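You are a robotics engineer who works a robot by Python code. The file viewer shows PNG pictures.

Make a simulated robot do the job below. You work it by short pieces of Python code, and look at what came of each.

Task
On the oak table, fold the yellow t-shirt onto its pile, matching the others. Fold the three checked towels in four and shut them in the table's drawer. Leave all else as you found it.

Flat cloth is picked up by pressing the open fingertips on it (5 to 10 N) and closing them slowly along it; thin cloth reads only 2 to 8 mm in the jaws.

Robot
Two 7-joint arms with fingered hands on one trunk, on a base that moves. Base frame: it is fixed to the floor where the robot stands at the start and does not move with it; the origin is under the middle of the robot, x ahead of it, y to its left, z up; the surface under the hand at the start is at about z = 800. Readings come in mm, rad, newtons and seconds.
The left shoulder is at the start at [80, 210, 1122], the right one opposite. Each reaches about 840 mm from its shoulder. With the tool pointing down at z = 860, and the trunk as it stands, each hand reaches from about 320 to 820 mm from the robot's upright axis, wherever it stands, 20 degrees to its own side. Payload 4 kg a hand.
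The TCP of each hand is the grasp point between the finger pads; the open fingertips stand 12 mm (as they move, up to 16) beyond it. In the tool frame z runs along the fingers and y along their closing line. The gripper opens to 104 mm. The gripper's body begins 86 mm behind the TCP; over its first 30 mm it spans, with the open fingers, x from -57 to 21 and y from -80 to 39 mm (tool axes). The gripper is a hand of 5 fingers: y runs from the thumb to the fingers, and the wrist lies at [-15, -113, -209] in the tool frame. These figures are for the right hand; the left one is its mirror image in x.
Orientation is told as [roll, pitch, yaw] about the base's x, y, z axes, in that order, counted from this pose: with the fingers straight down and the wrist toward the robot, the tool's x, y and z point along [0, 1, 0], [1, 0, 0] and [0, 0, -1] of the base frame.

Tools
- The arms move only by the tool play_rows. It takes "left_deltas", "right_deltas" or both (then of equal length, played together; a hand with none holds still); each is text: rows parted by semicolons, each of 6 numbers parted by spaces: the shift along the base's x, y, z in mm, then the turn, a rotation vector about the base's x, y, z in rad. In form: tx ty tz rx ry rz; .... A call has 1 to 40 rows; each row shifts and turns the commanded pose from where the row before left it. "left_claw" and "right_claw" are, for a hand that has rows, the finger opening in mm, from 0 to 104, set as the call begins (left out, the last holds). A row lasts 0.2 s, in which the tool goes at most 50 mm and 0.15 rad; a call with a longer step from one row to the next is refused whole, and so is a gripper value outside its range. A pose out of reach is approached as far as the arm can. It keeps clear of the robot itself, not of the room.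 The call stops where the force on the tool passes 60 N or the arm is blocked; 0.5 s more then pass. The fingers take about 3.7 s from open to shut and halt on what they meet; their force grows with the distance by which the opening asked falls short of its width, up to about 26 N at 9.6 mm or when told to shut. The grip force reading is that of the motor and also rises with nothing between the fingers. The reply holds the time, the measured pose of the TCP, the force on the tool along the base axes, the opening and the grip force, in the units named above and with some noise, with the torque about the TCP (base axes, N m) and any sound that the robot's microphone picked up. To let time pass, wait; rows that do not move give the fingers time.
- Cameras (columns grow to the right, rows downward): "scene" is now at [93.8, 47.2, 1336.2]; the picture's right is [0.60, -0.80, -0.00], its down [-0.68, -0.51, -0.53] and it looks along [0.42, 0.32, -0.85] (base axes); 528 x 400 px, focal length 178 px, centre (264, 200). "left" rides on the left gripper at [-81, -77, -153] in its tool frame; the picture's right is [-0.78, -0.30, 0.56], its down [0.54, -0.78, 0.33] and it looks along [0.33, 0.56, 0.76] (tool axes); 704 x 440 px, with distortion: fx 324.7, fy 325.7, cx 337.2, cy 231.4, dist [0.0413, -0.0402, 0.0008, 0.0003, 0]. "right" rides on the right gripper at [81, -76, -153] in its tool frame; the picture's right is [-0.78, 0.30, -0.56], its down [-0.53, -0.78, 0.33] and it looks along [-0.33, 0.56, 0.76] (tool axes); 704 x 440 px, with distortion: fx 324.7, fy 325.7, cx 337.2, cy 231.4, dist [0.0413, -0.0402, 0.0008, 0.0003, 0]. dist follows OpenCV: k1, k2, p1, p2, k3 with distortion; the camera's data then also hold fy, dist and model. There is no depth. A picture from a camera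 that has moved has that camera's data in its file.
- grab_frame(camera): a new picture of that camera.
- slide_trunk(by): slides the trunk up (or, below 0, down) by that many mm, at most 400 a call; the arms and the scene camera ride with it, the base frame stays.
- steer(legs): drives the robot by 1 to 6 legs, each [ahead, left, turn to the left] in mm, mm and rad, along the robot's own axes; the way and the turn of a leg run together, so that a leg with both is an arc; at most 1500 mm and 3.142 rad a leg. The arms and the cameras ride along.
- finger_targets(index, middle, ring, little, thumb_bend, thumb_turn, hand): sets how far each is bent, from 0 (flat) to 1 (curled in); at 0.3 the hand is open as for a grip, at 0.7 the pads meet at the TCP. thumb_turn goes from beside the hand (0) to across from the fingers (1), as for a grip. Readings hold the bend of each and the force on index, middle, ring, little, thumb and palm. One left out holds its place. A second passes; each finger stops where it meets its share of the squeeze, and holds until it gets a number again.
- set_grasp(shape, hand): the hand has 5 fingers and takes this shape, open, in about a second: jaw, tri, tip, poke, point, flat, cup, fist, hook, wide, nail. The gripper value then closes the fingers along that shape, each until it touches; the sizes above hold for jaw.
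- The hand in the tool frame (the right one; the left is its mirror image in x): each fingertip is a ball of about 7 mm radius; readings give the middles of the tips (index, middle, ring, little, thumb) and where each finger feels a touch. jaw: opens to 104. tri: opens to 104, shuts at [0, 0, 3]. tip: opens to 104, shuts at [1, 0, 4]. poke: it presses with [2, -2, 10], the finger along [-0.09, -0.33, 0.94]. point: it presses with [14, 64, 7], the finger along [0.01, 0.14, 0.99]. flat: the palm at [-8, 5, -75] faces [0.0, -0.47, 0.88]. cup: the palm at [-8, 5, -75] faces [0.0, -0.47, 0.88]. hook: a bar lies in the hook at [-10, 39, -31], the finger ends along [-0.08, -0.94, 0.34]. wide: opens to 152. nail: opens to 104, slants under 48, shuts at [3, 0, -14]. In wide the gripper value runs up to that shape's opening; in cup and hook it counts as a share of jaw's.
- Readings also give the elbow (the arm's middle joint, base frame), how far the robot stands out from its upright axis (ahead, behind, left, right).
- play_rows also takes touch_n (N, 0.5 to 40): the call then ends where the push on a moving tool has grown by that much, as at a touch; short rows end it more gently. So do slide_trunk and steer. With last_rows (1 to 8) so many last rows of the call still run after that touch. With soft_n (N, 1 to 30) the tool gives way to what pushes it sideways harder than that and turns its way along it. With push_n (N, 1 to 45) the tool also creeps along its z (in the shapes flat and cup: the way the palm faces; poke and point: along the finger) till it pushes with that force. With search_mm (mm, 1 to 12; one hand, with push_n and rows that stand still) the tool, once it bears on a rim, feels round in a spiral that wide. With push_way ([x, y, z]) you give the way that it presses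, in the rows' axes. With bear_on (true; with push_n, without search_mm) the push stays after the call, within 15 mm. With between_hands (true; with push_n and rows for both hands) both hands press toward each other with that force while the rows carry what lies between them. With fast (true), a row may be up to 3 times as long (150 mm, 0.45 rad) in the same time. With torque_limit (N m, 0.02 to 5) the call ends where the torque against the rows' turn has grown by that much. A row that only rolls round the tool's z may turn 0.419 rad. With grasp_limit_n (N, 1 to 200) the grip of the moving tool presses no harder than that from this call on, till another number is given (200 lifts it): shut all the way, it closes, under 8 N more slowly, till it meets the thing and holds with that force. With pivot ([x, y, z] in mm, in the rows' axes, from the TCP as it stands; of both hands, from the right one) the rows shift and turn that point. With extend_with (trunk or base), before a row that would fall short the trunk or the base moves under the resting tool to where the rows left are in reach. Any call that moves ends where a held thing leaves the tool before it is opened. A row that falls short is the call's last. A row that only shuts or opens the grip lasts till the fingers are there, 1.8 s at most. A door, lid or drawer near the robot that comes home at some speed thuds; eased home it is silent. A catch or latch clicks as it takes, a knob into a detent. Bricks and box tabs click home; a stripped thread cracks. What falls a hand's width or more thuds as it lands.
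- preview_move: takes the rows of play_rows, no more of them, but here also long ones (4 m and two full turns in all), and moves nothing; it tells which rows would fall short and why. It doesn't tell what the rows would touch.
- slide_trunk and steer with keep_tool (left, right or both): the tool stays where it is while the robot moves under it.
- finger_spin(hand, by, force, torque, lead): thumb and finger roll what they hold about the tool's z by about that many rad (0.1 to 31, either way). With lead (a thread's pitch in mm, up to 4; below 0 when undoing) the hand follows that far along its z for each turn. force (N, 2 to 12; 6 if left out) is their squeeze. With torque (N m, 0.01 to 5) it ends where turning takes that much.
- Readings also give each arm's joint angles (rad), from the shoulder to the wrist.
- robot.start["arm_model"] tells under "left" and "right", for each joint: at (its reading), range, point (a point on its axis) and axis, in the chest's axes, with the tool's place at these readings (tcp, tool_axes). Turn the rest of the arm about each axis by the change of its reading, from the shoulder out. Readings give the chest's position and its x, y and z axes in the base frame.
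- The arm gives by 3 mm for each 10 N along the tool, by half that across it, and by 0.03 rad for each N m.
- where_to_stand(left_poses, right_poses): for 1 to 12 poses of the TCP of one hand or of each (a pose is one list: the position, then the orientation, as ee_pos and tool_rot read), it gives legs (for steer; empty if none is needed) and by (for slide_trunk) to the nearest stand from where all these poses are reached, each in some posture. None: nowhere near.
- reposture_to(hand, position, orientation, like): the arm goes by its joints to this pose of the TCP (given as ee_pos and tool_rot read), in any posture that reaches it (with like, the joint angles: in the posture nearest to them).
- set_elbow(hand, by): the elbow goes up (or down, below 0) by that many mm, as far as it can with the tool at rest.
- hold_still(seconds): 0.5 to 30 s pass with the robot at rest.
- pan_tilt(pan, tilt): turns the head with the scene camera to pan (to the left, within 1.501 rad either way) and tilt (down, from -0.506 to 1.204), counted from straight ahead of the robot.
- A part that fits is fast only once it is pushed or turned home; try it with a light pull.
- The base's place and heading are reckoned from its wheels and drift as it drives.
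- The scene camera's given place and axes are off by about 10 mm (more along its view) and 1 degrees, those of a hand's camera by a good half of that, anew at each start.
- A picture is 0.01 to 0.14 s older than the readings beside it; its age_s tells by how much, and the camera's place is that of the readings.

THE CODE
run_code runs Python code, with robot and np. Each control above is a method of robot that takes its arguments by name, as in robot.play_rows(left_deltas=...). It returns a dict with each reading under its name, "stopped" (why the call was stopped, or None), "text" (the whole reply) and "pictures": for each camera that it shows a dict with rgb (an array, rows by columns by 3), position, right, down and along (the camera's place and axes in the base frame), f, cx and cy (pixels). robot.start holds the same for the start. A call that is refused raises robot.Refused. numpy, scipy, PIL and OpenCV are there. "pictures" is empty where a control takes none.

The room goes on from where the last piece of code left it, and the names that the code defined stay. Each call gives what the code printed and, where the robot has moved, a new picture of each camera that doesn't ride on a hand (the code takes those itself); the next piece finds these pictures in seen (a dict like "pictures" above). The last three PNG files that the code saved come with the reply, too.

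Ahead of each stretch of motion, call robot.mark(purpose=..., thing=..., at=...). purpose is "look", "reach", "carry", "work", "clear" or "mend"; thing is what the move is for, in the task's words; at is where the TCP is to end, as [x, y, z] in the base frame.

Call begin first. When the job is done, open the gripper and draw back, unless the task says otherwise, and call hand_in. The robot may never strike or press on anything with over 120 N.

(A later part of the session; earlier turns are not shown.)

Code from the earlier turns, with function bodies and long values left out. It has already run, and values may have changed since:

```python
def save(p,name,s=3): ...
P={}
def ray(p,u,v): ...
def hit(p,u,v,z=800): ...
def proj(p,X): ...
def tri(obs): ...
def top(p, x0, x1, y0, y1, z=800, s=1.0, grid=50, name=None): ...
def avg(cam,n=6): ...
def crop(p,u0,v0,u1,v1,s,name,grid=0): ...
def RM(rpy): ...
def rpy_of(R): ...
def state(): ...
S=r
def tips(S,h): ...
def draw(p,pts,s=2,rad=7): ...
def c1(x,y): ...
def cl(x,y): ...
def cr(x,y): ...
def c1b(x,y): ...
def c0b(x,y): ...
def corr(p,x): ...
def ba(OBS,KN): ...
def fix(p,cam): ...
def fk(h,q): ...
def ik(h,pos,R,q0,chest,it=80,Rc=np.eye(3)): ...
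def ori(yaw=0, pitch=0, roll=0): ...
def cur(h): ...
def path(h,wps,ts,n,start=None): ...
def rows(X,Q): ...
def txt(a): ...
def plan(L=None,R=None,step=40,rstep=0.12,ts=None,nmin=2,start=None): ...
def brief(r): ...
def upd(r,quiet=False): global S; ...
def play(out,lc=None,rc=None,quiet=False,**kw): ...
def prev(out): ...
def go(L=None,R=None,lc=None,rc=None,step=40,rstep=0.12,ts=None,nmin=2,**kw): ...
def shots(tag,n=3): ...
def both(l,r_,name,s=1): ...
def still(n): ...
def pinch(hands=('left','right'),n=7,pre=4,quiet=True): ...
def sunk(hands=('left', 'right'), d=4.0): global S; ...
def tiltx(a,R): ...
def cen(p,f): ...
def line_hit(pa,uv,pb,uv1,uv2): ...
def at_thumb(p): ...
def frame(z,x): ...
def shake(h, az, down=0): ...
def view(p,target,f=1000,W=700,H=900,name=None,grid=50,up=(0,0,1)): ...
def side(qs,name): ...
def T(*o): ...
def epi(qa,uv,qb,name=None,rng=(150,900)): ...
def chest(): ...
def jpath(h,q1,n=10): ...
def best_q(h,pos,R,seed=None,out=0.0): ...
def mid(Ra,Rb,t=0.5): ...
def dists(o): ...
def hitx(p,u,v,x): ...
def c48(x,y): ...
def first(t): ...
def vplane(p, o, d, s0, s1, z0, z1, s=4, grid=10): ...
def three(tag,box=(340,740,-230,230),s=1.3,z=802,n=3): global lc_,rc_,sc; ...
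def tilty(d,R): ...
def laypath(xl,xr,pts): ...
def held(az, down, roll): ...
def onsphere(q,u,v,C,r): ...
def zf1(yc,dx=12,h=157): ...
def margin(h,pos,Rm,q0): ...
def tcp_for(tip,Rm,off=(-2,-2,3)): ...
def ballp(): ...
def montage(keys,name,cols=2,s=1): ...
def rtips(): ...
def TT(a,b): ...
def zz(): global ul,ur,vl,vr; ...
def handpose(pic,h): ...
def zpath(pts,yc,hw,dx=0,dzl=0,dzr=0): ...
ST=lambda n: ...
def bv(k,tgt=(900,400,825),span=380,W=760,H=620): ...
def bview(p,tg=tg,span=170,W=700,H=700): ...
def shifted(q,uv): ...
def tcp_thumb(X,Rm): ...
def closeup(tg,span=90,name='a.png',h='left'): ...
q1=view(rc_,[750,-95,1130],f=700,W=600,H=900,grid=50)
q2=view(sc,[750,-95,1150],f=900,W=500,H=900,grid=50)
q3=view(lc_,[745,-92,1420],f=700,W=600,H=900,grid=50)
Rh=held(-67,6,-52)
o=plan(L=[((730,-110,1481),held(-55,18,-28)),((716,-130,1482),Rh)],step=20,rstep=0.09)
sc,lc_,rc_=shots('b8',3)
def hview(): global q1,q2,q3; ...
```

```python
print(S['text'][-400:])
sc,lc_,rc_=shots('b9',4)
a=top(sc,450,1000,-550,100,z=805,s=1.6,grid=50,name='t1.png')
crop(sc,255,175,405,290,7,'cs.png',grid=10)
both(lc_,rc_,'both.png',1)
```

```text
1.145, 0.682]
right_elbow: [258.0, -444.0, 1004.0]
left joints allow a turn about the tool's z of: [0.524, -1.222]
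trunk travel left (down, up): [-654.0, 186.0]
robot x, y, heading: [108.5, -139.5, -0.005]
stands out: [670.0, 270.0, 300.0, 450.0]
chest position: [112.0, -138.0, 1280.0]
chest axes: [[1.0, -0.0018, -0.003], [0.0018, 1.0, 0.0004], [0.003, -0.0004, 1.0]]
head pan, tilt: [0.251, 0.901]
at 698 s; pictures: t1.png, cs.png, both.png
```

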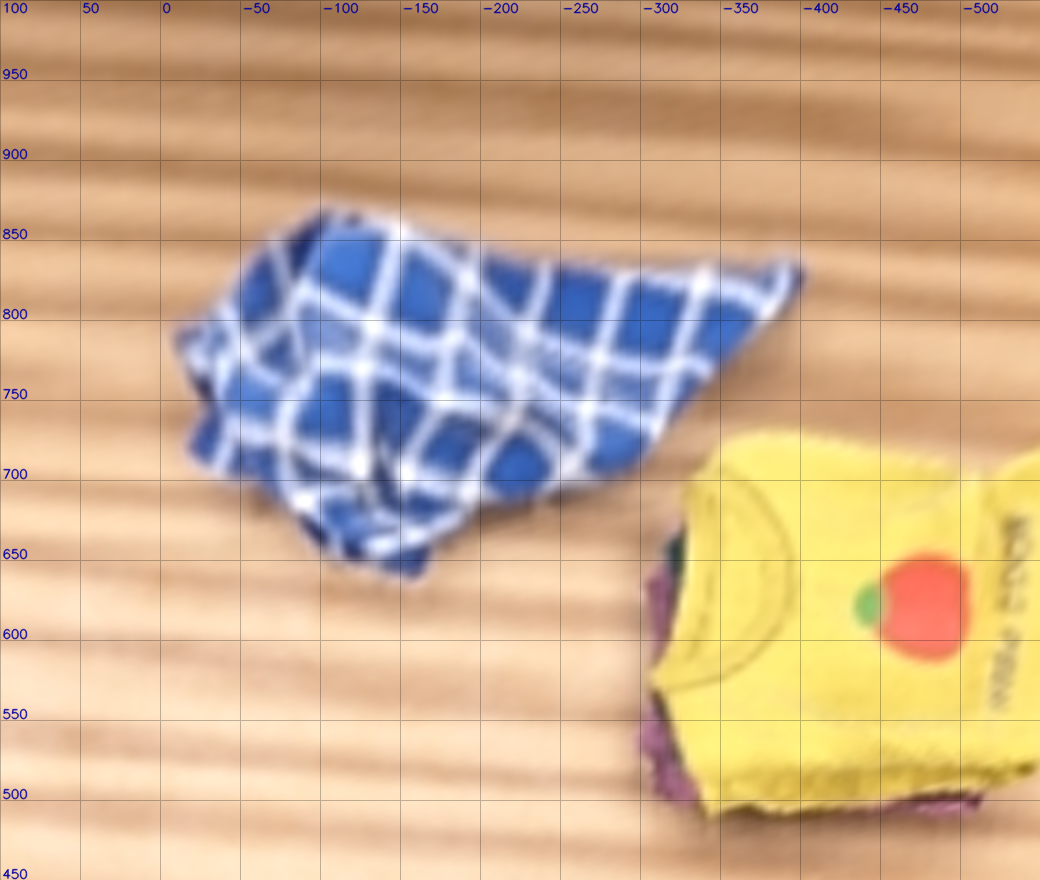

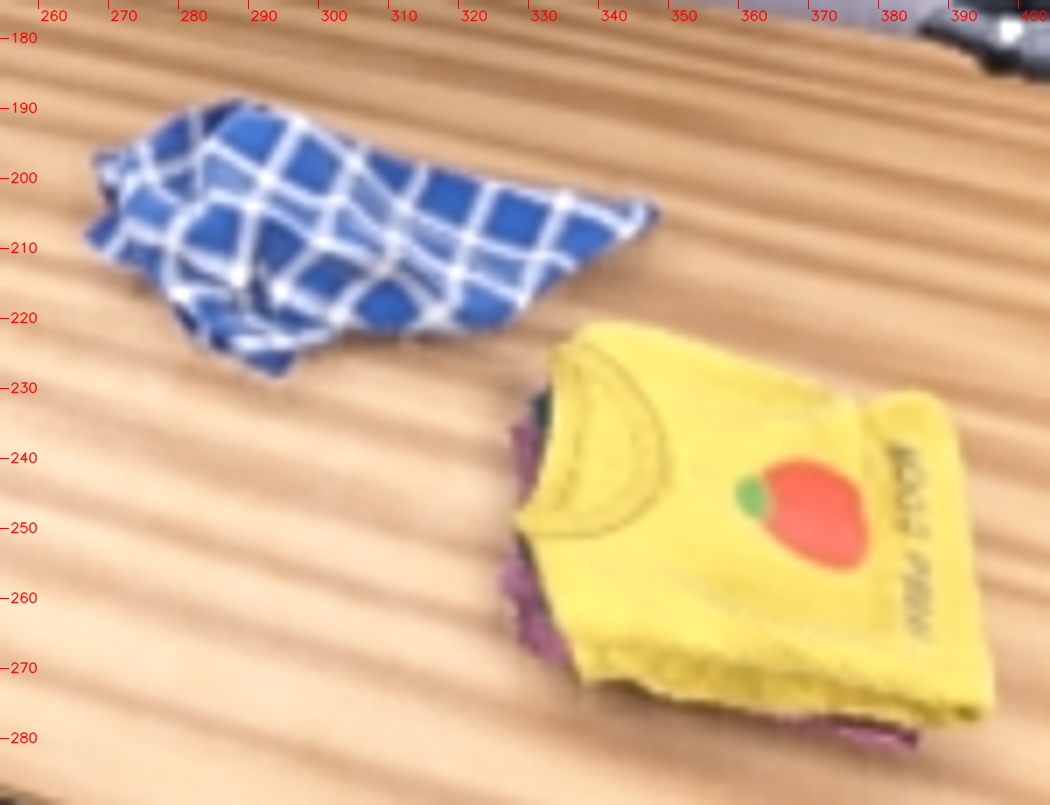

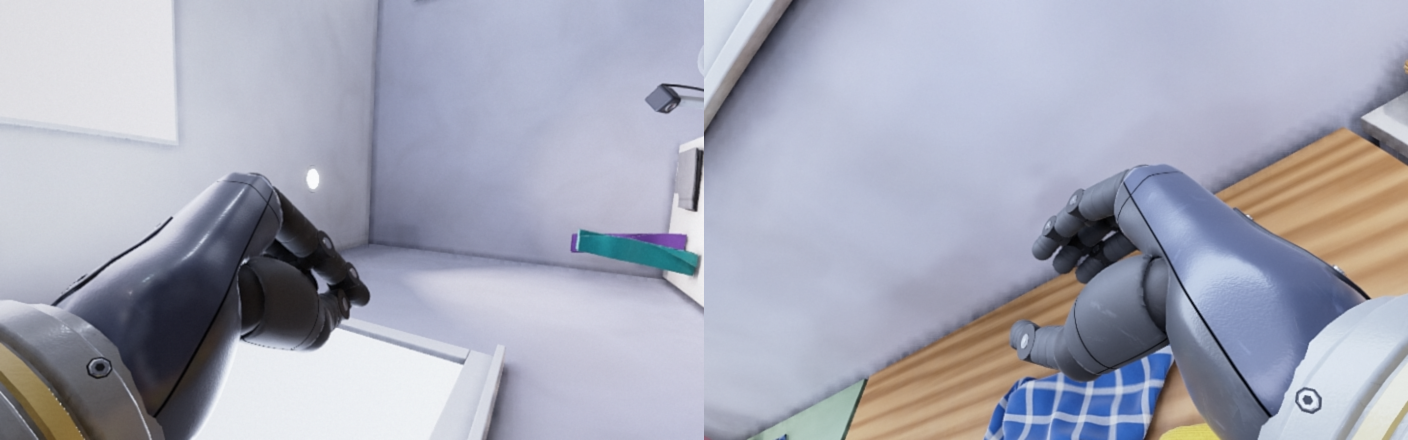

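```python
robot.mark(purpose='mend',thing='blue checked towel: pick it up again by a corner',at=[600,-190,930])
pL,RL=cur('left'); pR,RR=cur('right')
RL0=shake('left',-65,15)
o=plan(L=[((715,-20,1380),held(-60,25,0)),((693,120,1160),RL0)],R=[((625,-290,1040),mid(RR,ori(25,12),0.55)),((600,-195,935),ori(25,12))],step=40,rstep=0.13)
pv=prev(o); print(dists(o).round())
if 'every row is in reach' in pv['text']:
    play(o,lc=38)
    upd(robot.set_grasp(shape='jaw',hand='left'),quiet=True)
sc,lc_,rc_=shots('b10',3)
both(lc_,rc_,'both.png',1)
a=top(rc_,580,900,-300,60,z=805,s=2.6,grid=50,name='t1.png')
```

```text
preview 22 rows: every row is in reach
left fingertips at the last pose, as now bent (base frame): [[691.0, 115.0, 1164.0], [669.0, 165.0, 1164.0], [661.0, 174.0, 1151.0], [657.0, 181.0, 1142.0], [692.0, 122.0, 1154.0]]
right fingertips at the last pose, as now bent (base frame): [[621.0, -178.0, 936.0], [628.0, -194.0, 936.0], [635.0, -208.0, 939.0], [641.0, -223.0, 953.0], [576.0, -206.0, 926.0]]
[420. 423. 427. 432. 437. 440. 442. 443. 443. 442. 441. 438. 435. 432. 428. 423. 417. 411. 406. 402. 400. 398.]
t=703.9 stopped=None
 l: p=[693.2, 119.5, 1160.1] rot=[-1.313, 0.0, 0.431] F=[-2.0, -0.3, -0.2] w=38.8 g=0.0 ff=[0.0, 0.1, 0.0, 0.0, 0.1, 0.0] elb=[275.0, 189.0, 1015.0]
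 r: p=[599.9, -195.0, 935.0] rot=[0.0, -0.206, 0.436] F=[-0.7, 0.6, -1.6] w=36.7 g=0.2 ff=[0.1, 0.0, 0.1, 0.0, 0.1, 0.0] elb=[221.0, -390.0, 983.0]
 base=[108.5, -139.5, -0.005] chest=[111.0, -136.7, 1278.6]
at 706 s; pictures: scene, both.png, t1.png
```

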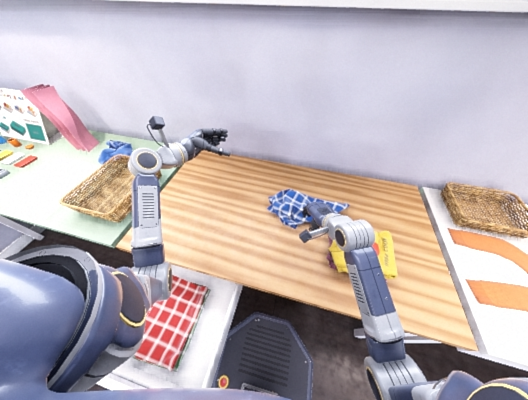

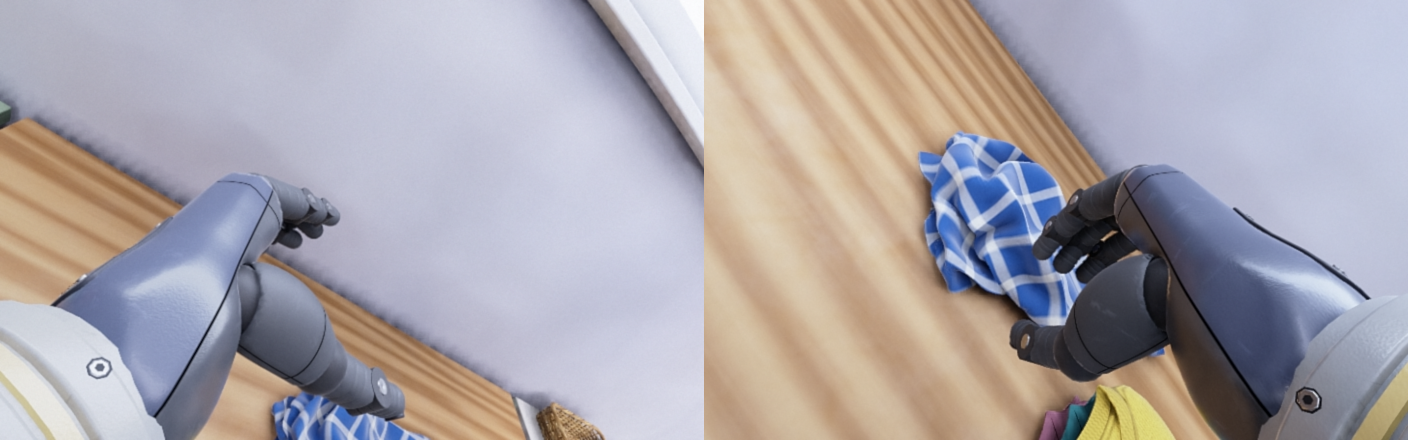

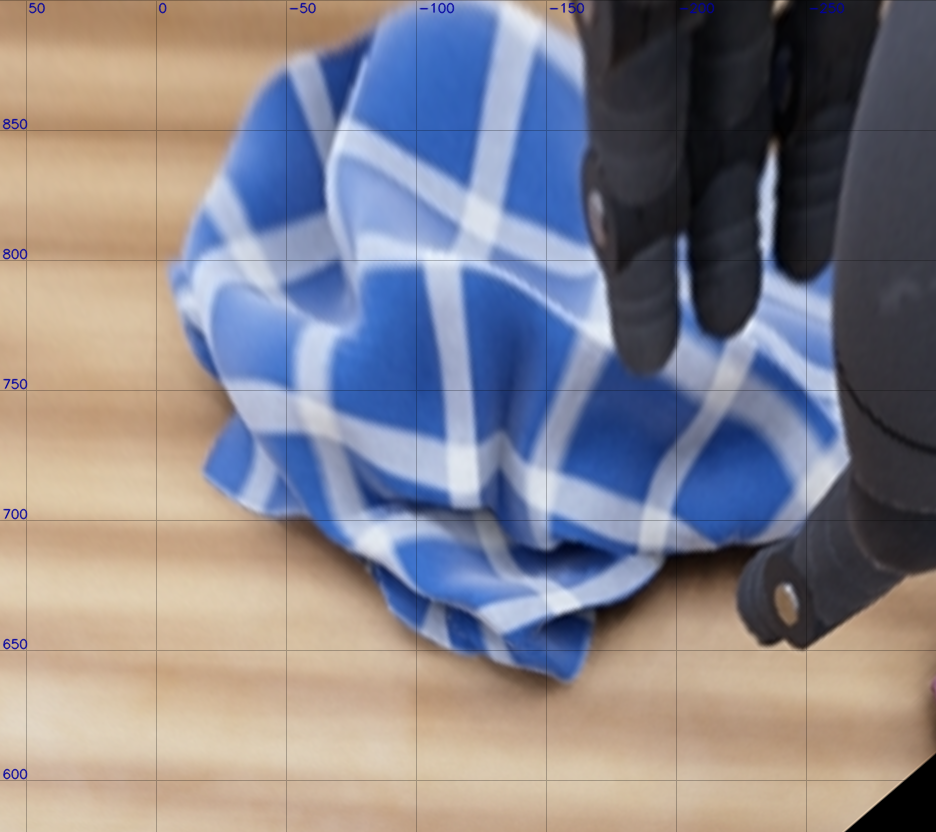

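```python
qa=bview(rc_,(655,-145,805),150,800,700); qb=bview(rc_,(725,-35,805),150,800,700); side([qa,qb],'a.png')
qc=bview(fix(P['sb9'],'scene'),(800,-360,805),220,700,600); qd=bview(fix(P['rb9'],'right'),(800,-330,805),260,700,600); side([qc,qd],'b.png')
qe=bview(lc_,(740,-100,805),400,800,700); qf=bview(fix(P['rb9'],'right'),(740,-150,805),400,800,700); side([qe,qf],'c.png')
```

```text
at 706 s; pictures: a.png, b.png, c.png
```

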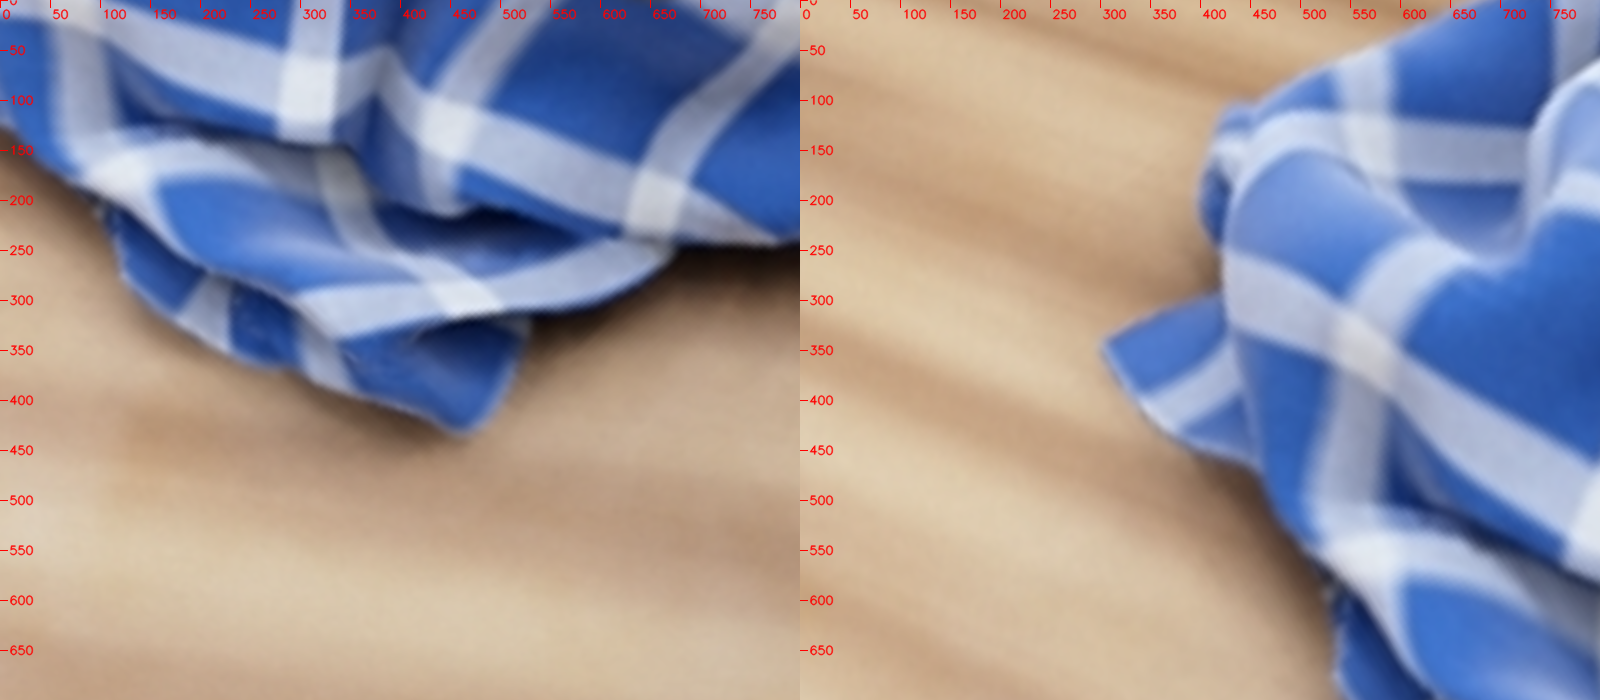

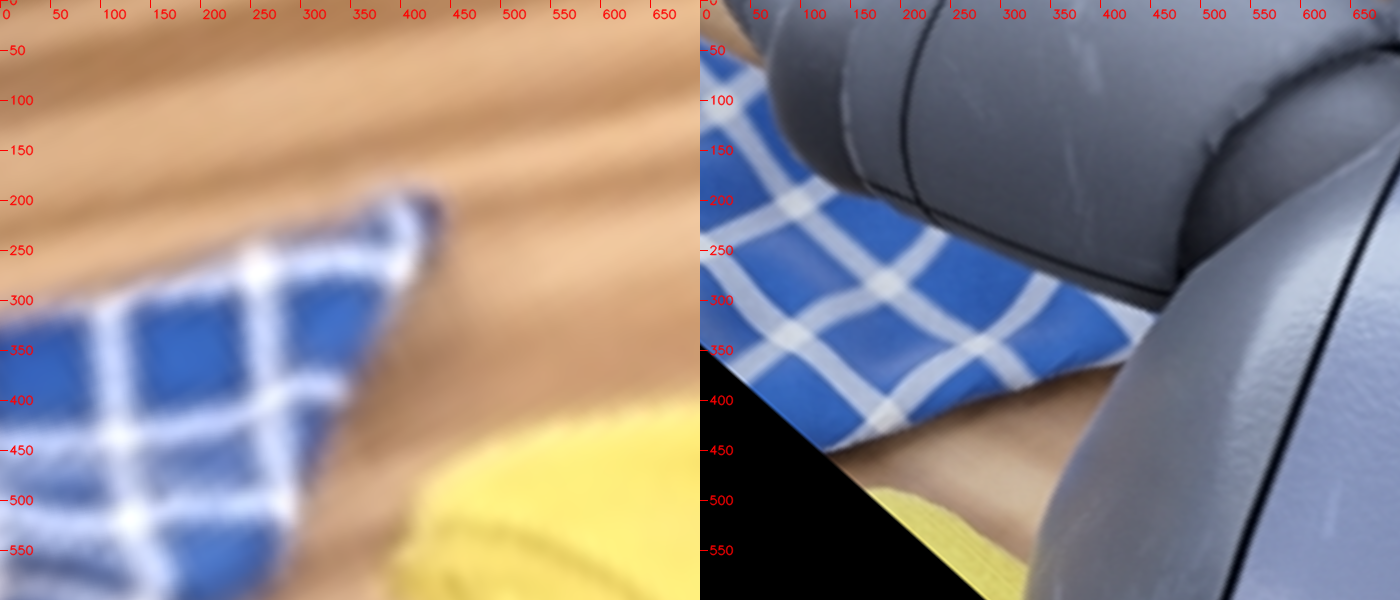

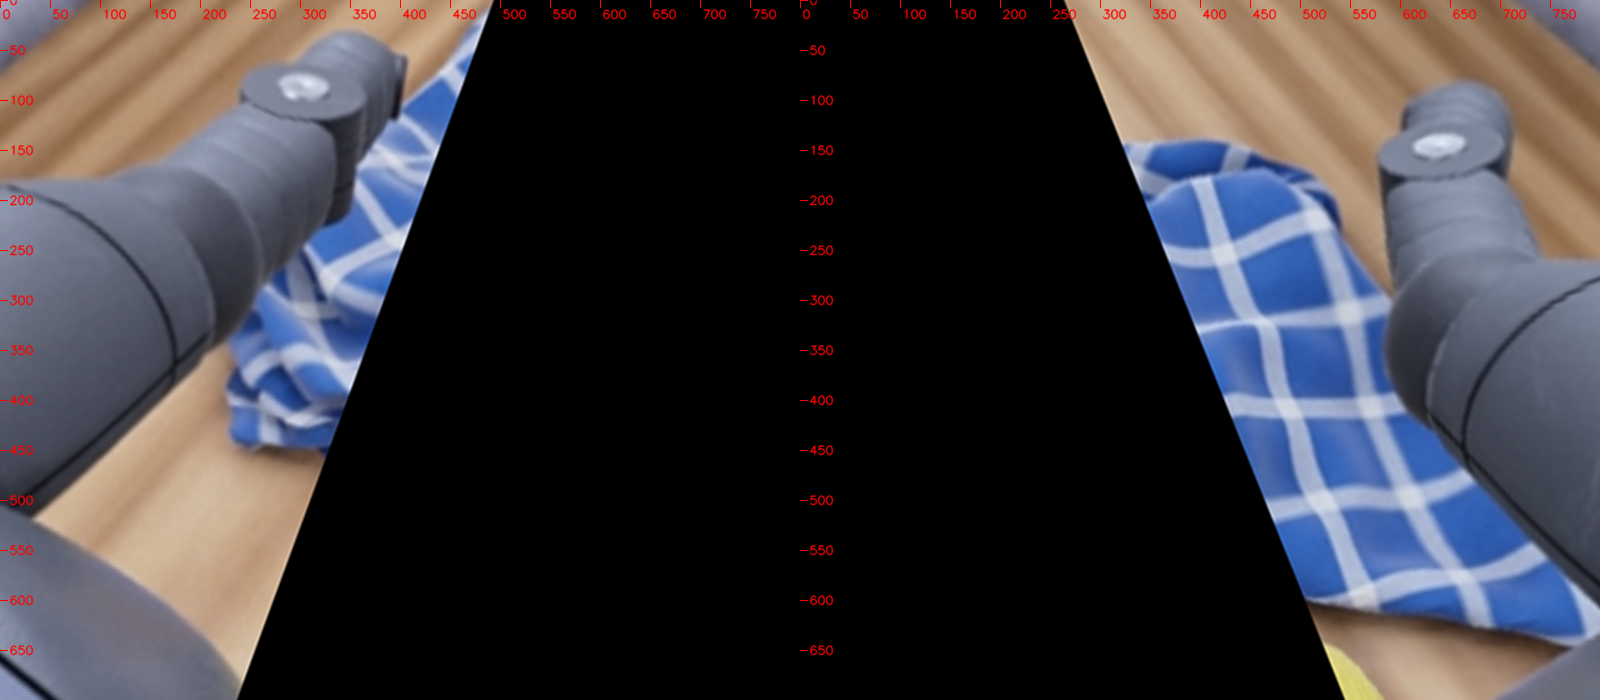

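```python
ks=['r%d'%i for i in range(1,13)]
for k in ks:
    pl,Rl=handpose(P['l'+k],'left'); pr,Rr=handpose(P['r'+k],'right')
    print(k,'scene',np.round(P['s'+k]['position']),'L',pl.round(),Rl[:,2].round(2),'R',pr.round(),Rr[:,2].round(2),Rr[:,1].round(2))
montage(['s'+k for k in ks],'m1.png',cols=3)
montage(['rr5','rr6','rr7','rr8','rr9','rr10','rr13b','rr14b'],'m2.png',cols=2)
```

```text
r1 scene [  28.  234. 1332.] L [ 510.  481. 1030.] [ 0.04 -0.56 -0.83] R [537. 269. 884.] [ 0.11  0.08 -0.99] [0.81 0.57 0.14]
r2 scene [  27.  234. 1332.] L [ 509.  480. 1030.] [ 0.04 -0.56 -0.83] R [578. 268. 812.] [ 0.03  0.01 -1.  ] [0.97 0.22 0.03]
r3 scene [  26.  234. 1332.] L [ 509.  480. 1030.] [ 0.04 -0.56 -0.83] R [566. 274. 813.] [ 0.04  0.01 -1.  ] [0.93 0.37 0.04]
r4 scene [  28.  233. 1332.] L [ 510.  480. 1030.] [ 0.04 -0.56 -0.83] R [554. 249. 905.] [ 0.19  0.08 -0.98] [0.91 0.37 0.2 ]
r5 scene [  26.  233. 1332.] L [ 509.  480. 1030.] [ 0.04 -0.56 -0.83] R [574. 285. 811.] [ 0.02  0.01 -1.  ] [0.93 0.38 0.02]
r6 scene [  28.  234. 1332.] L [ 510.  480. 1030.] [ 0.04 -0.56 -0.83] R [565. 266. 876.] [ 0.15  0.05 -0.99] [0.92 0.37 0.16]
r7 scene [  28.  233. 1427.] L [ 519.  520. 1081.] [ 0.67 -0.66 -0.34] R [ 600.  240. 1391.] [ 0.77  0.28 -0.57] [0.53 0.2  0.82]
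r8 scene [  28.  233. 1427.] L [ 519.  520. 1081.] [ 0.67 -0.66 -0.34] R [ 600.  240. 1391.] [ 0.77  0.28 -0.57] [0.53 0.2  0.82]
r9 scene [  28.  233. 1427.] L [ 500.  467. 1081.] [ 0.41 -0.88 -0.25] R [ 522.  195. 1404.] [ 0.41  0.91 -0.1 ] [-0.67  0.37  0.64]
r10 scene [  28.  233. 1502.] L [ 499.  466. 1155.] [ 0.41 -0.88 -0.25] R [ 522.  195. 1480.] [ 0.41  0.91 -0.1 ] [-0.67  0.37  0.64]
r11 scene [ 197. -109. 1503.] L [ 668.  129. 1155.] [ 0.41 -0.88 -0.25] R [ 685. -116. 1020.] [ 0.28  0.24 -0.93] [0.71 0.6  0.37]
r12 scene [ 198. -109. 1503.] L [ 668.  129. 1155.] [ 0.41 -0.88 -0.25] R [ 705. -185.  885.] [ 0.07  0.02 -1.  ] [0.96 0.26 0.07]
at 706 s; pictures: m1.png, m2.png
```

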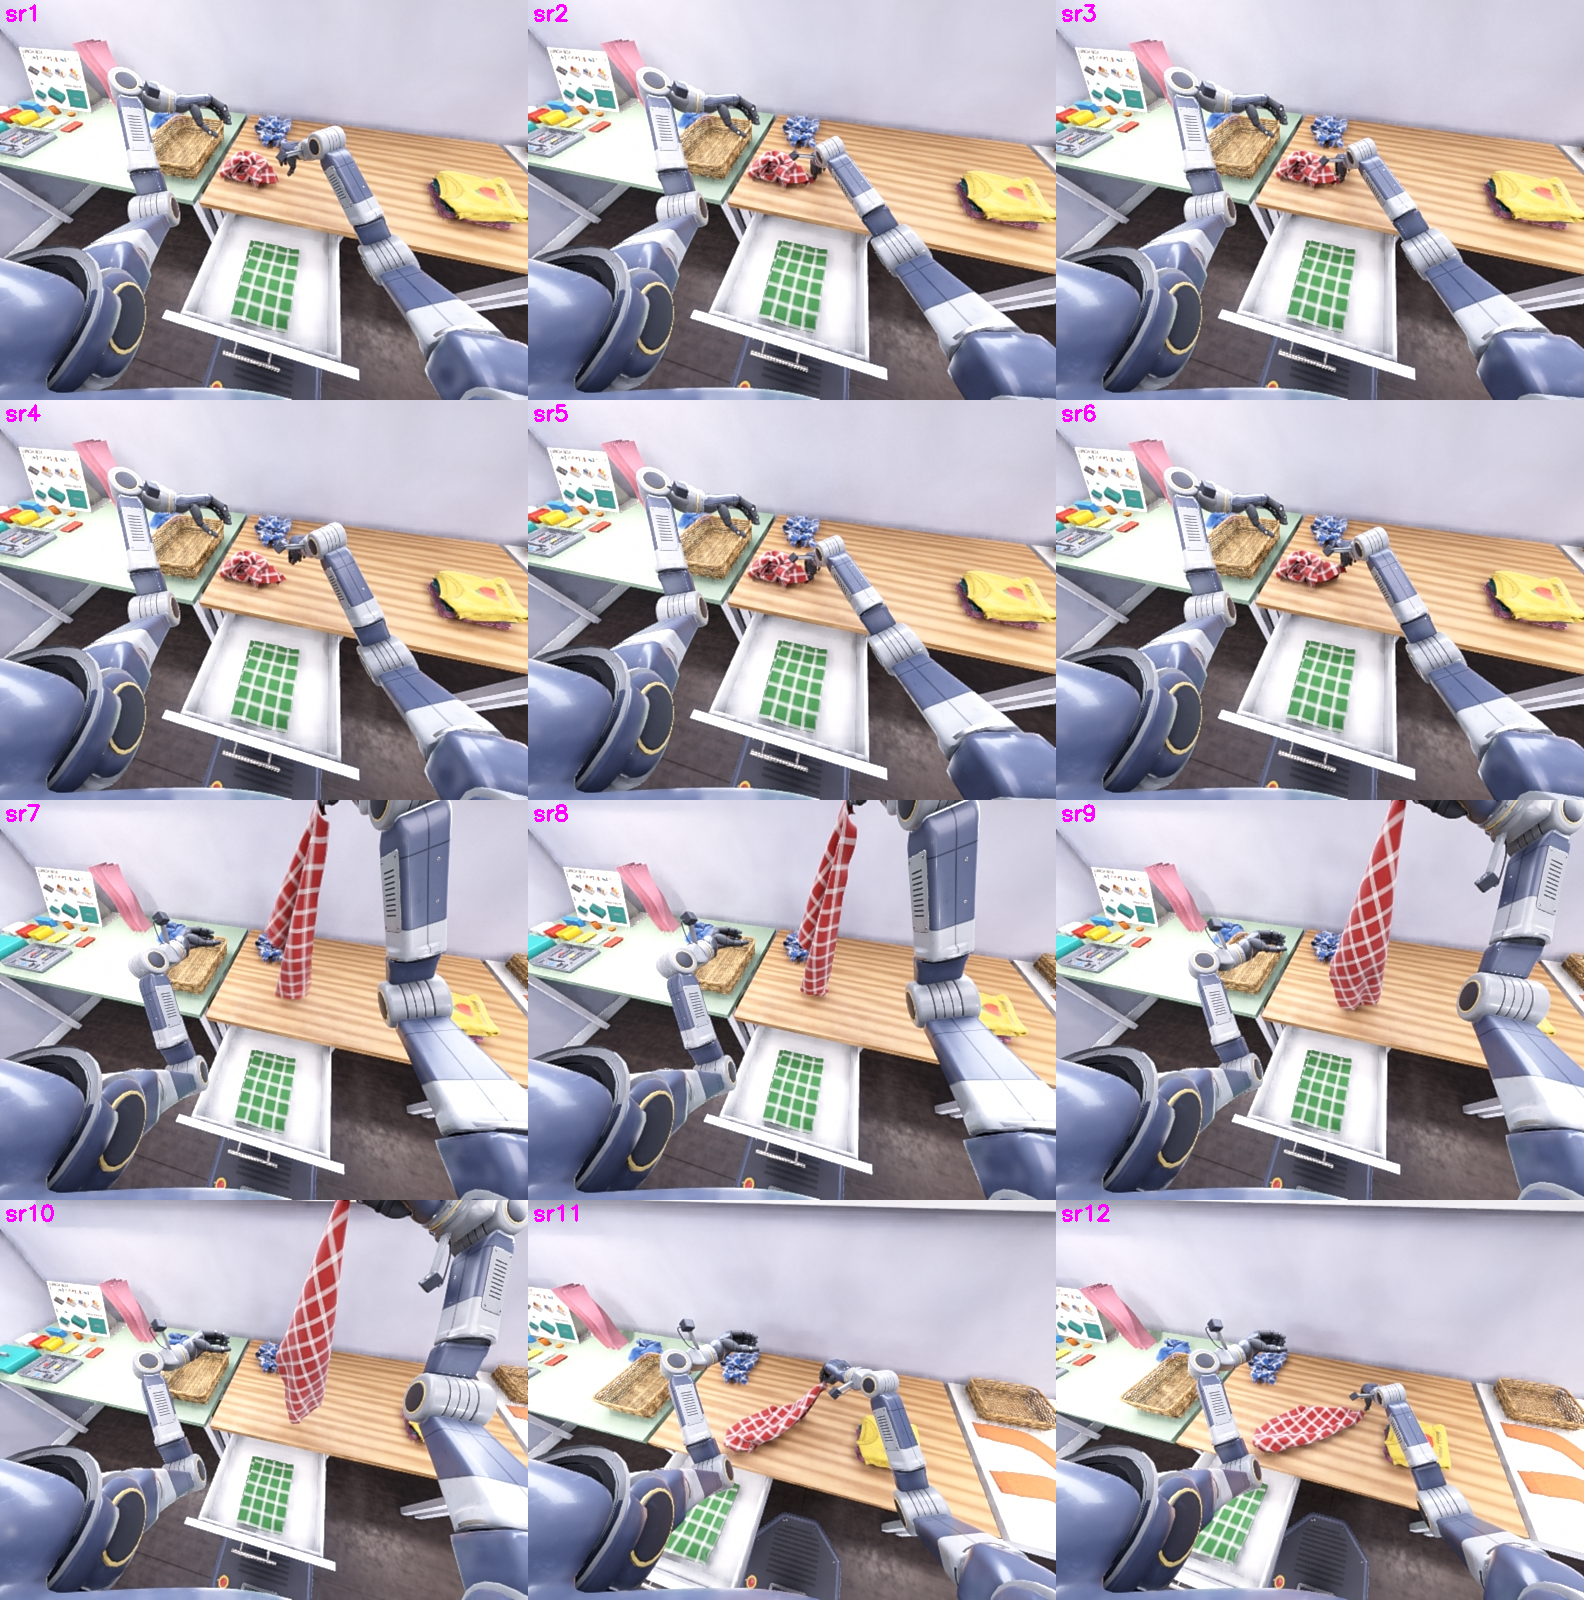

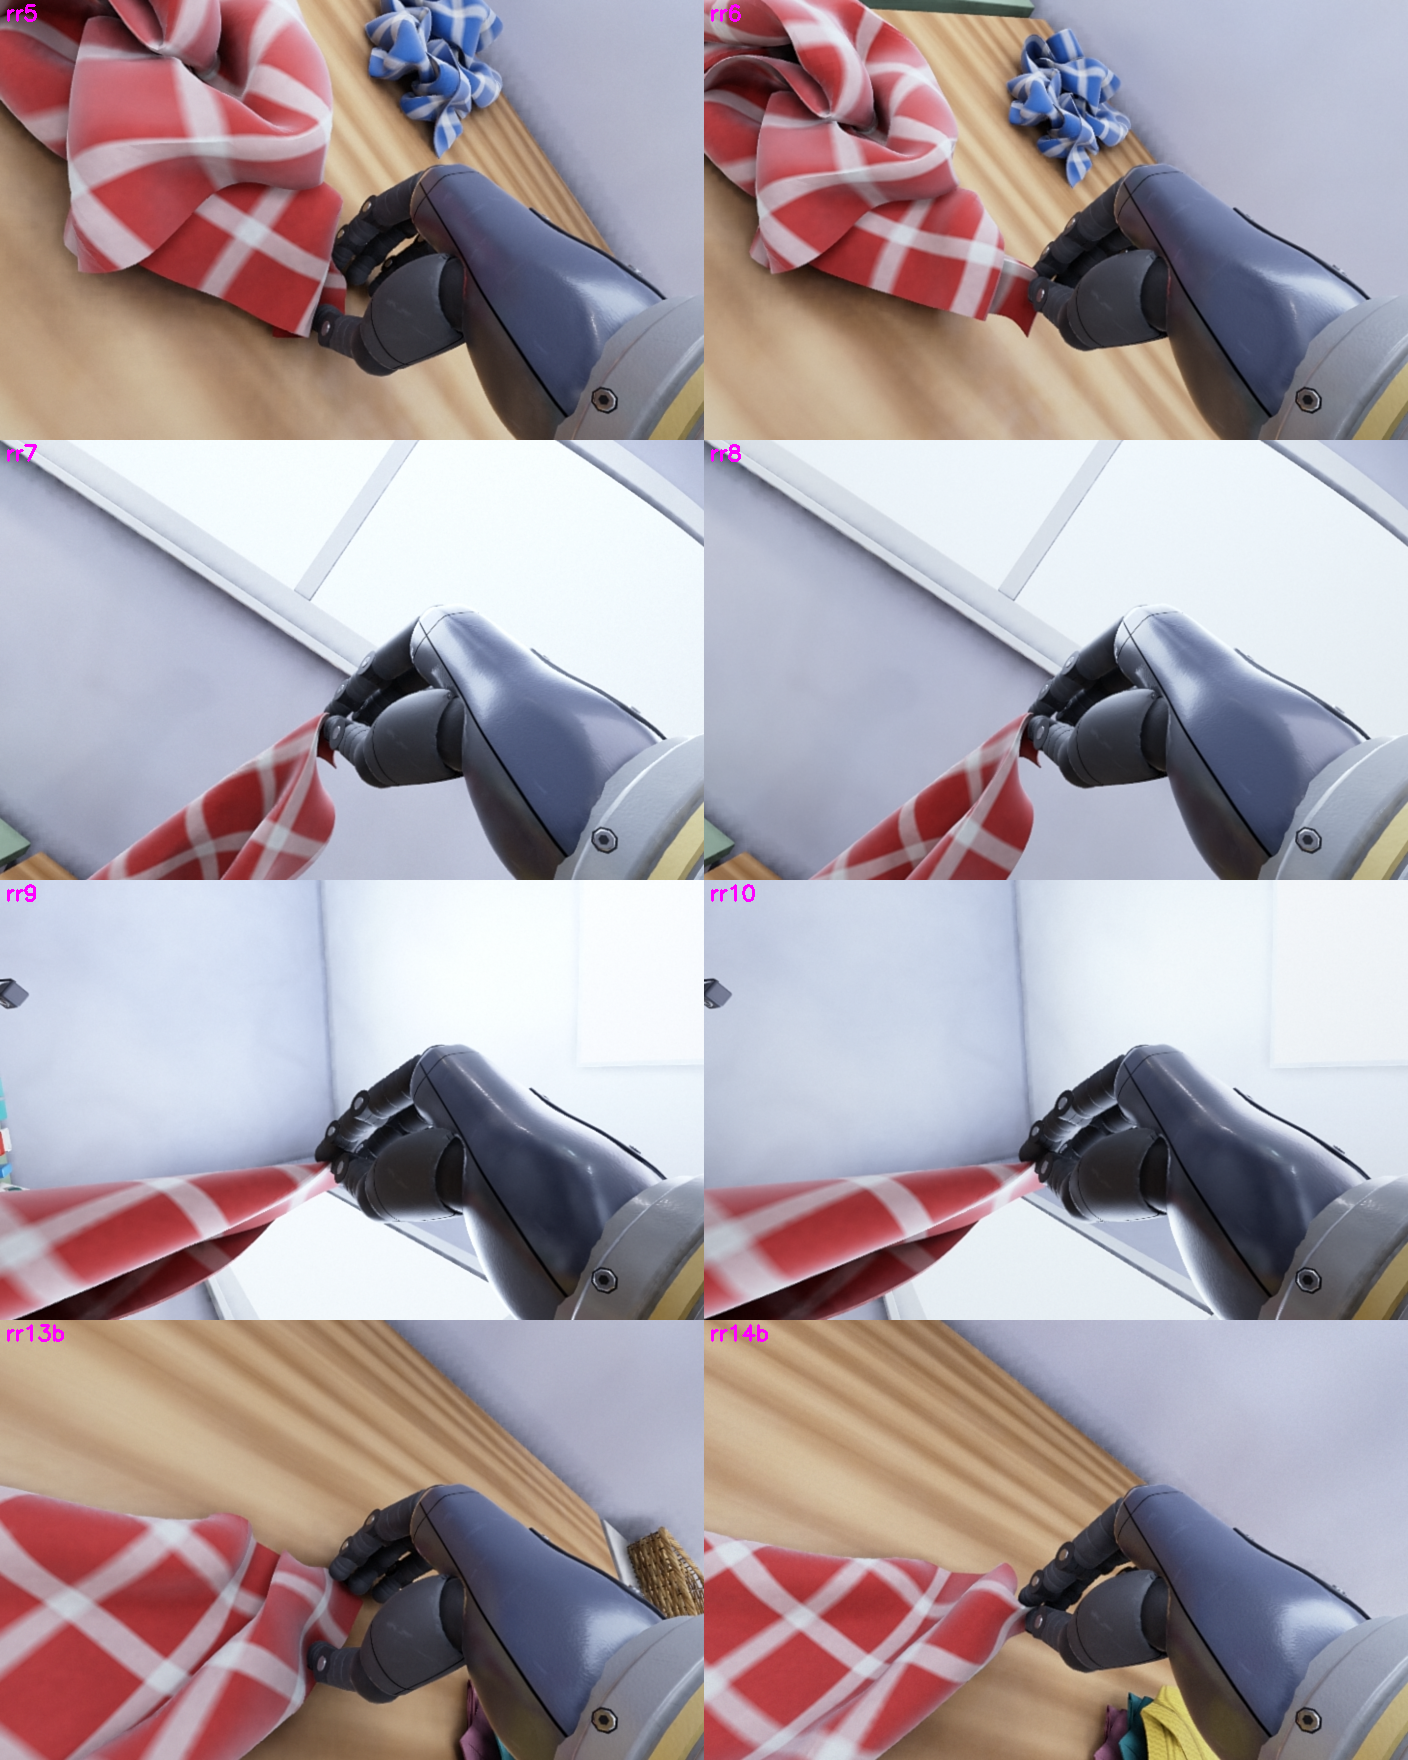

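```python
qb=bview(fix(P['rb10'],'right'),(725,-35,805),150,800,700)
for uv in [(301,345),(345,405),(375,432),(420,295),(450,465)]: print(np.round(hit(qb,*uv,801.5),1))
Rd=ori(0,28)
thr=np.array([-0.5,-27,3.3])
pd=np.array([724,-30,824])-Rd@thr; print(pd)
robot.mark(purpose='mend',thing='blue checked towel: draw a corner out',at=[float(x) for x in pd.round()])
o=plan(R=[((690,-80,895),ori(10,22)),(pd,Rd)],step=28,rstep=0.1)
pv=prev(o)
if 'every row is in reach' in pv['text']: play(o,rc=40)
sc,lc_,rc_=shots('b11',3)
print(tips(S,'right').round())
qa=closeup((728,-32,808),130,h='right')
a=top(rc_,660,800,-110,30,z=801.5,s=6,grid=10,name='t1.png')
```

```text
[721.  -15.8 801.5]
[710.4 -31.1 801.5]
[706.6 -39.4 801.5]
[744.4 -29.4 801.5]
[705.3 -55.2 801.5]
[746.29  -29.5   839.589]
preview 10 rows: every row is in reach
right fingertips at the last pose, as now bent (base frame): [[771.0, -23.0, 848.0], [771.0, -40.0, 848.0], [770.0, -56.0, 851.0], [766.0, -72.0, 863.0], [724.0, -29.0, 824.0]]
t=708.2 stopped=None
 l: p=[693.0, 120.0, 1160.1] rot=[-1.313, 0.0, 0.431] F=[-2.0, -0.2, -0.1] w=96.0 g=0.1 ff=[0.0, 0.1, 0.0, 0.0, 0.0, 0.0] elb=[275.0, 189.0, 1015.0]
 r: p=[746.4, -29.0, 839.2] rot=[0.0, -0.483, 0.0] F=[-2.1, -0.7, 1.0] w=38.9 g=0.2 ff=[0.0, 0.0, 0.0, 0.1, 0.1, 0.0] elb=[373.0, -278.0, 1053.0]
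 base=[108.5, -139.5, -0.005] chest=[111.5, -135.8, 1278.6]
[[773. -23. 848.]
 [772. -40. 847.]
 [772. -56. 851.]
 [767. -72. 863.]
 [723. -29. 823.]]
at 709 s; pictures: scene, a.png, t1.png
```

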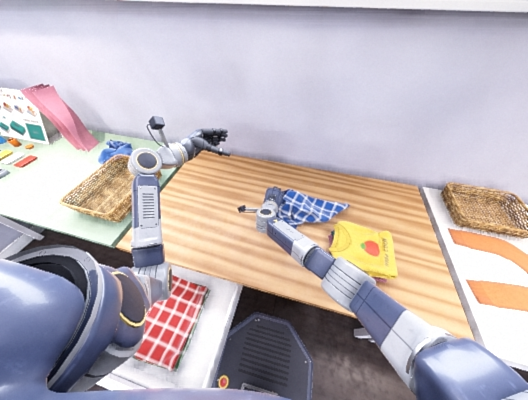

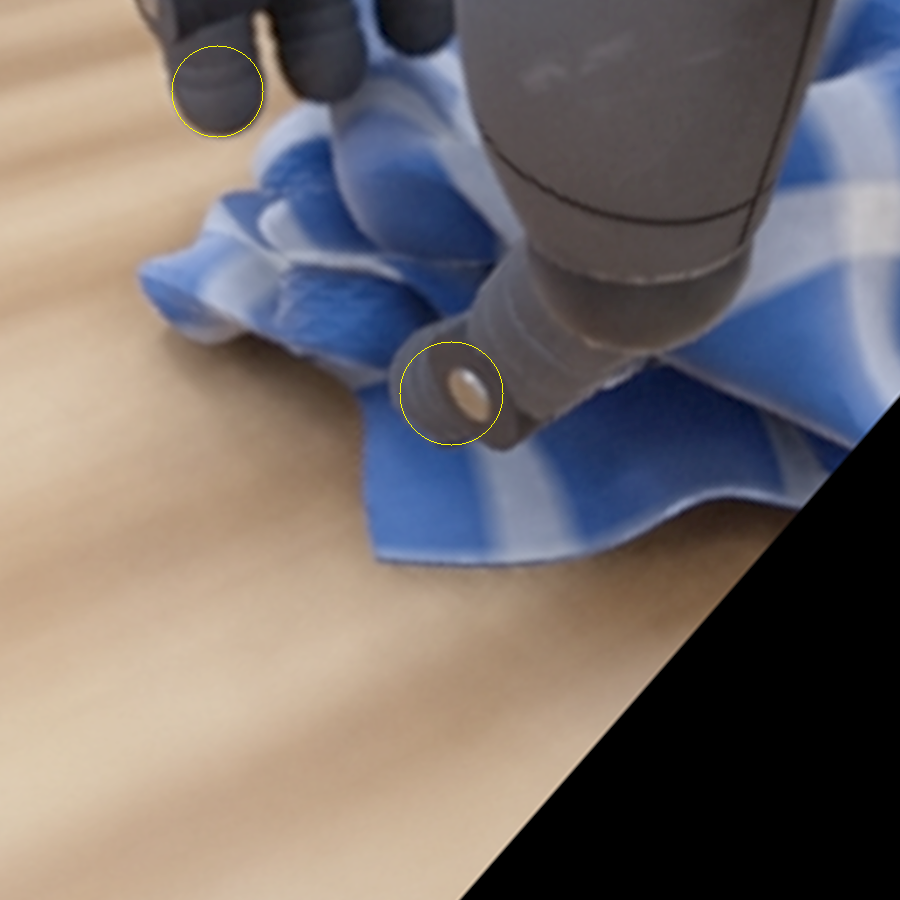

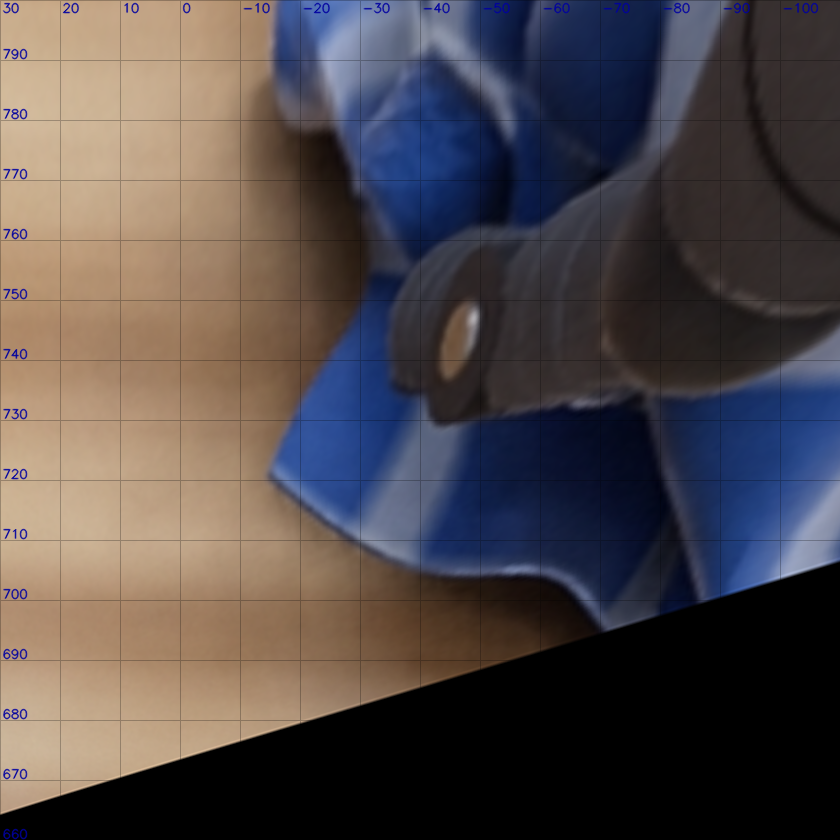

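```python
Rd=ori(0,19)
pd=np.array([726,-29,812])-Rd@thr
robot.mark(purpose='mend',thing='blue checked towel: draw a corner out',at=[660,-15,820])
o=plan(R=[(pd,Rd)],step=8,rstep=0.06); play(o,quiet=True)
upd(robot.play_rows(right_deltas=ST(4),push_n=6,push_way=[0,0,-1]))
print(tips(S,'right').round())
upd(robot.play_rows(right_deltas='; '.join(['-6 2 0 0 0 0']+['-12 2 0 0 0 0']*7),push_n=6,push_way=[0,0,-1]))
sc,lc_,rc_=shots('b12',3)
print(tips(S,'right').round())
qa=closeup(cur('right')[0]+[0,0,-10],170,h='right')
a=top(sc,550,900,-300,80,z=805,s=2.2,grid=50,name='t1.png')
```

```text
t=711.3 stopped=None
 l: p=[692.8, 120.0, 1160.1] rot=[-1.313, 0.0, 0.431] F=[-1.9, -0.3, -0.1] w=96.0 g=0.1 ff=[0.1, 0.1, 0.1, 0.0, 0.1, 0.0] elb=[275.0, 189.0, 1015.0]
 r: p=[750.8, -27.6, 820.8] rot=[-0.004, -0.335, 0.002] F=[-3.8, -1.4, 4.7] w=40.5 g=0.2 ff=[0.0, 0.1, 0.0, 0.1, 0.0, 0.0] elb=[384.0, -261.0, 1068.0]
 base=[108.4, -139.5, -0.005] chest=[110.7, -136.0, 1278.7]
[[778. -21. 826.]
 [778. -39. 825.]
 [778. -55. 829.]
 [775. -70. 841.]
 [726. -28. 810.]]
t=713.5 stopped=None
 l: p=[692.7, 120.0, 1160.2] rot=[-1.313, -0.002, 0.431] F=[-1.9, -0.1, -0.1] w=96.0 g=0.0 ff=[0.1, 0.0, 0.1, 0.1, 0.1, 0.2] elb=[275.0, 189.0, 1015.0]
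 r: p=[661.9, -11.5, 821.6] rot=[0.0, -0.337, -0.002] F=[2.3, -1.0, 8.0] w=41.2 g=0.0 ff=[0.1, 0.1, 0.0, 0.1, 0.0, 0.0] elb=[339.0, -287.0, 1026.0]
 base=[108.5, -139.5, -0.005] chest=[110.5, -136.1, 1278.7]
[[689.  -5. 827.]
 [689. -23. 826.]
 [689. -39. 830.]
 [686. -54. 842.]
 [637. -13. 809.]]
at 714 s; pictures: scene, a.png, t1.png
```

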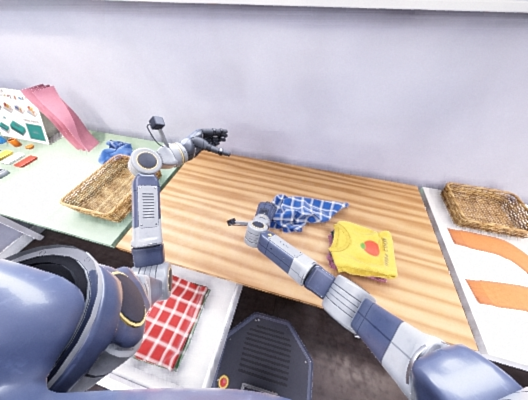

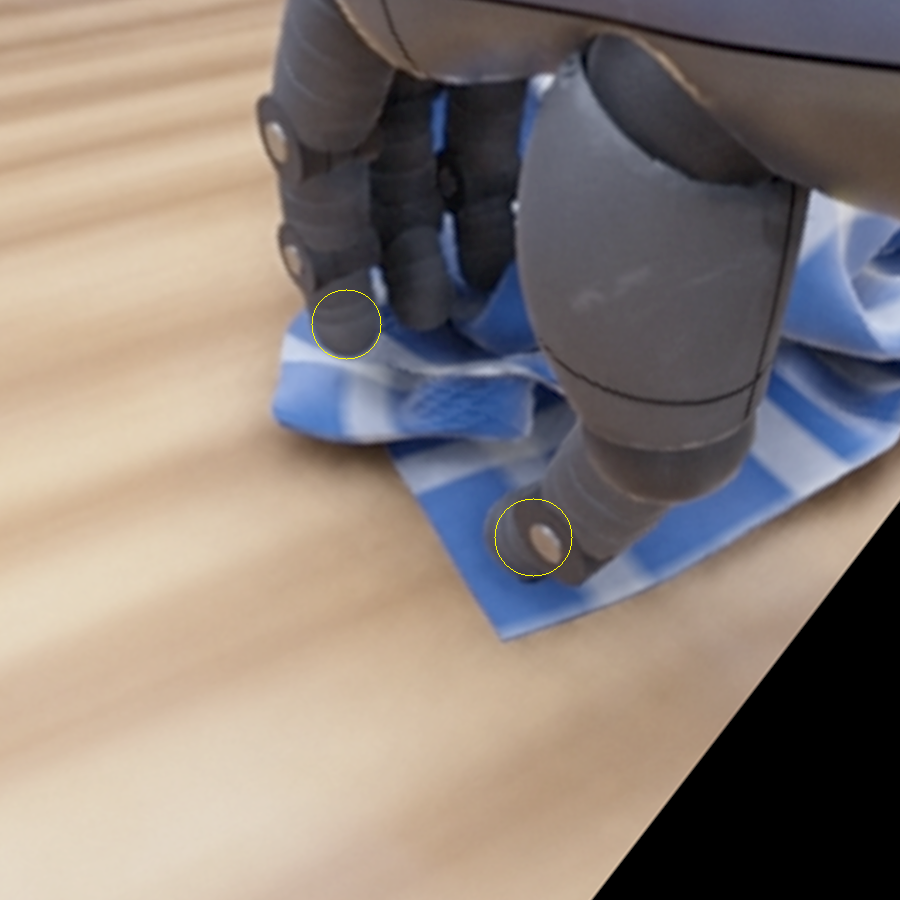

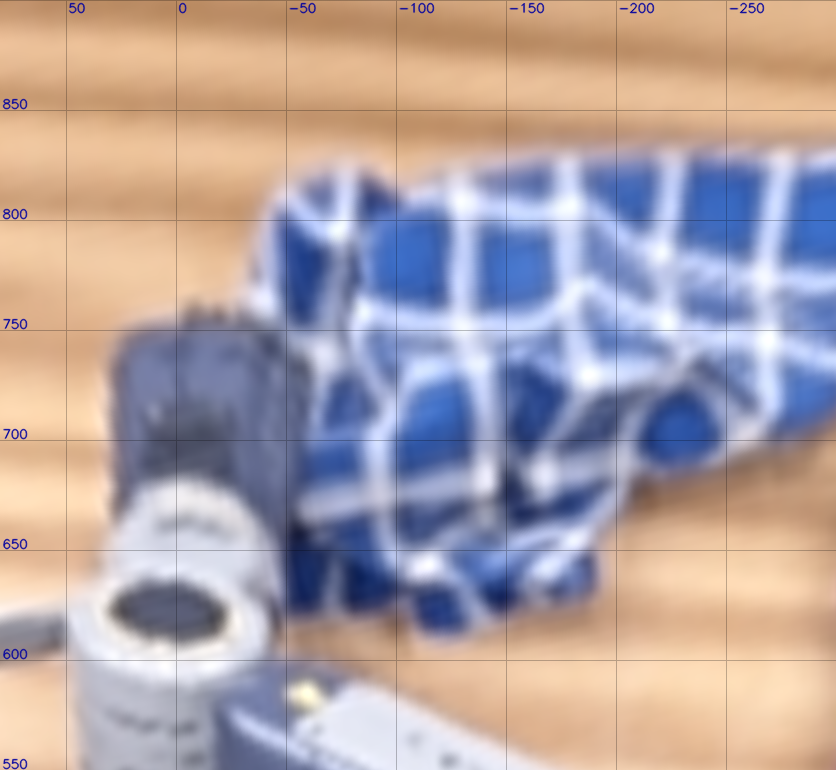

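```python
a=top(rc_,600,740,-110,30,z=801.5,s=6,grid=10,name='t1.png')
both(lc_,rc_,'both.png',1)
```

```text
at 714 s; pictures: t1.png, both.png
```

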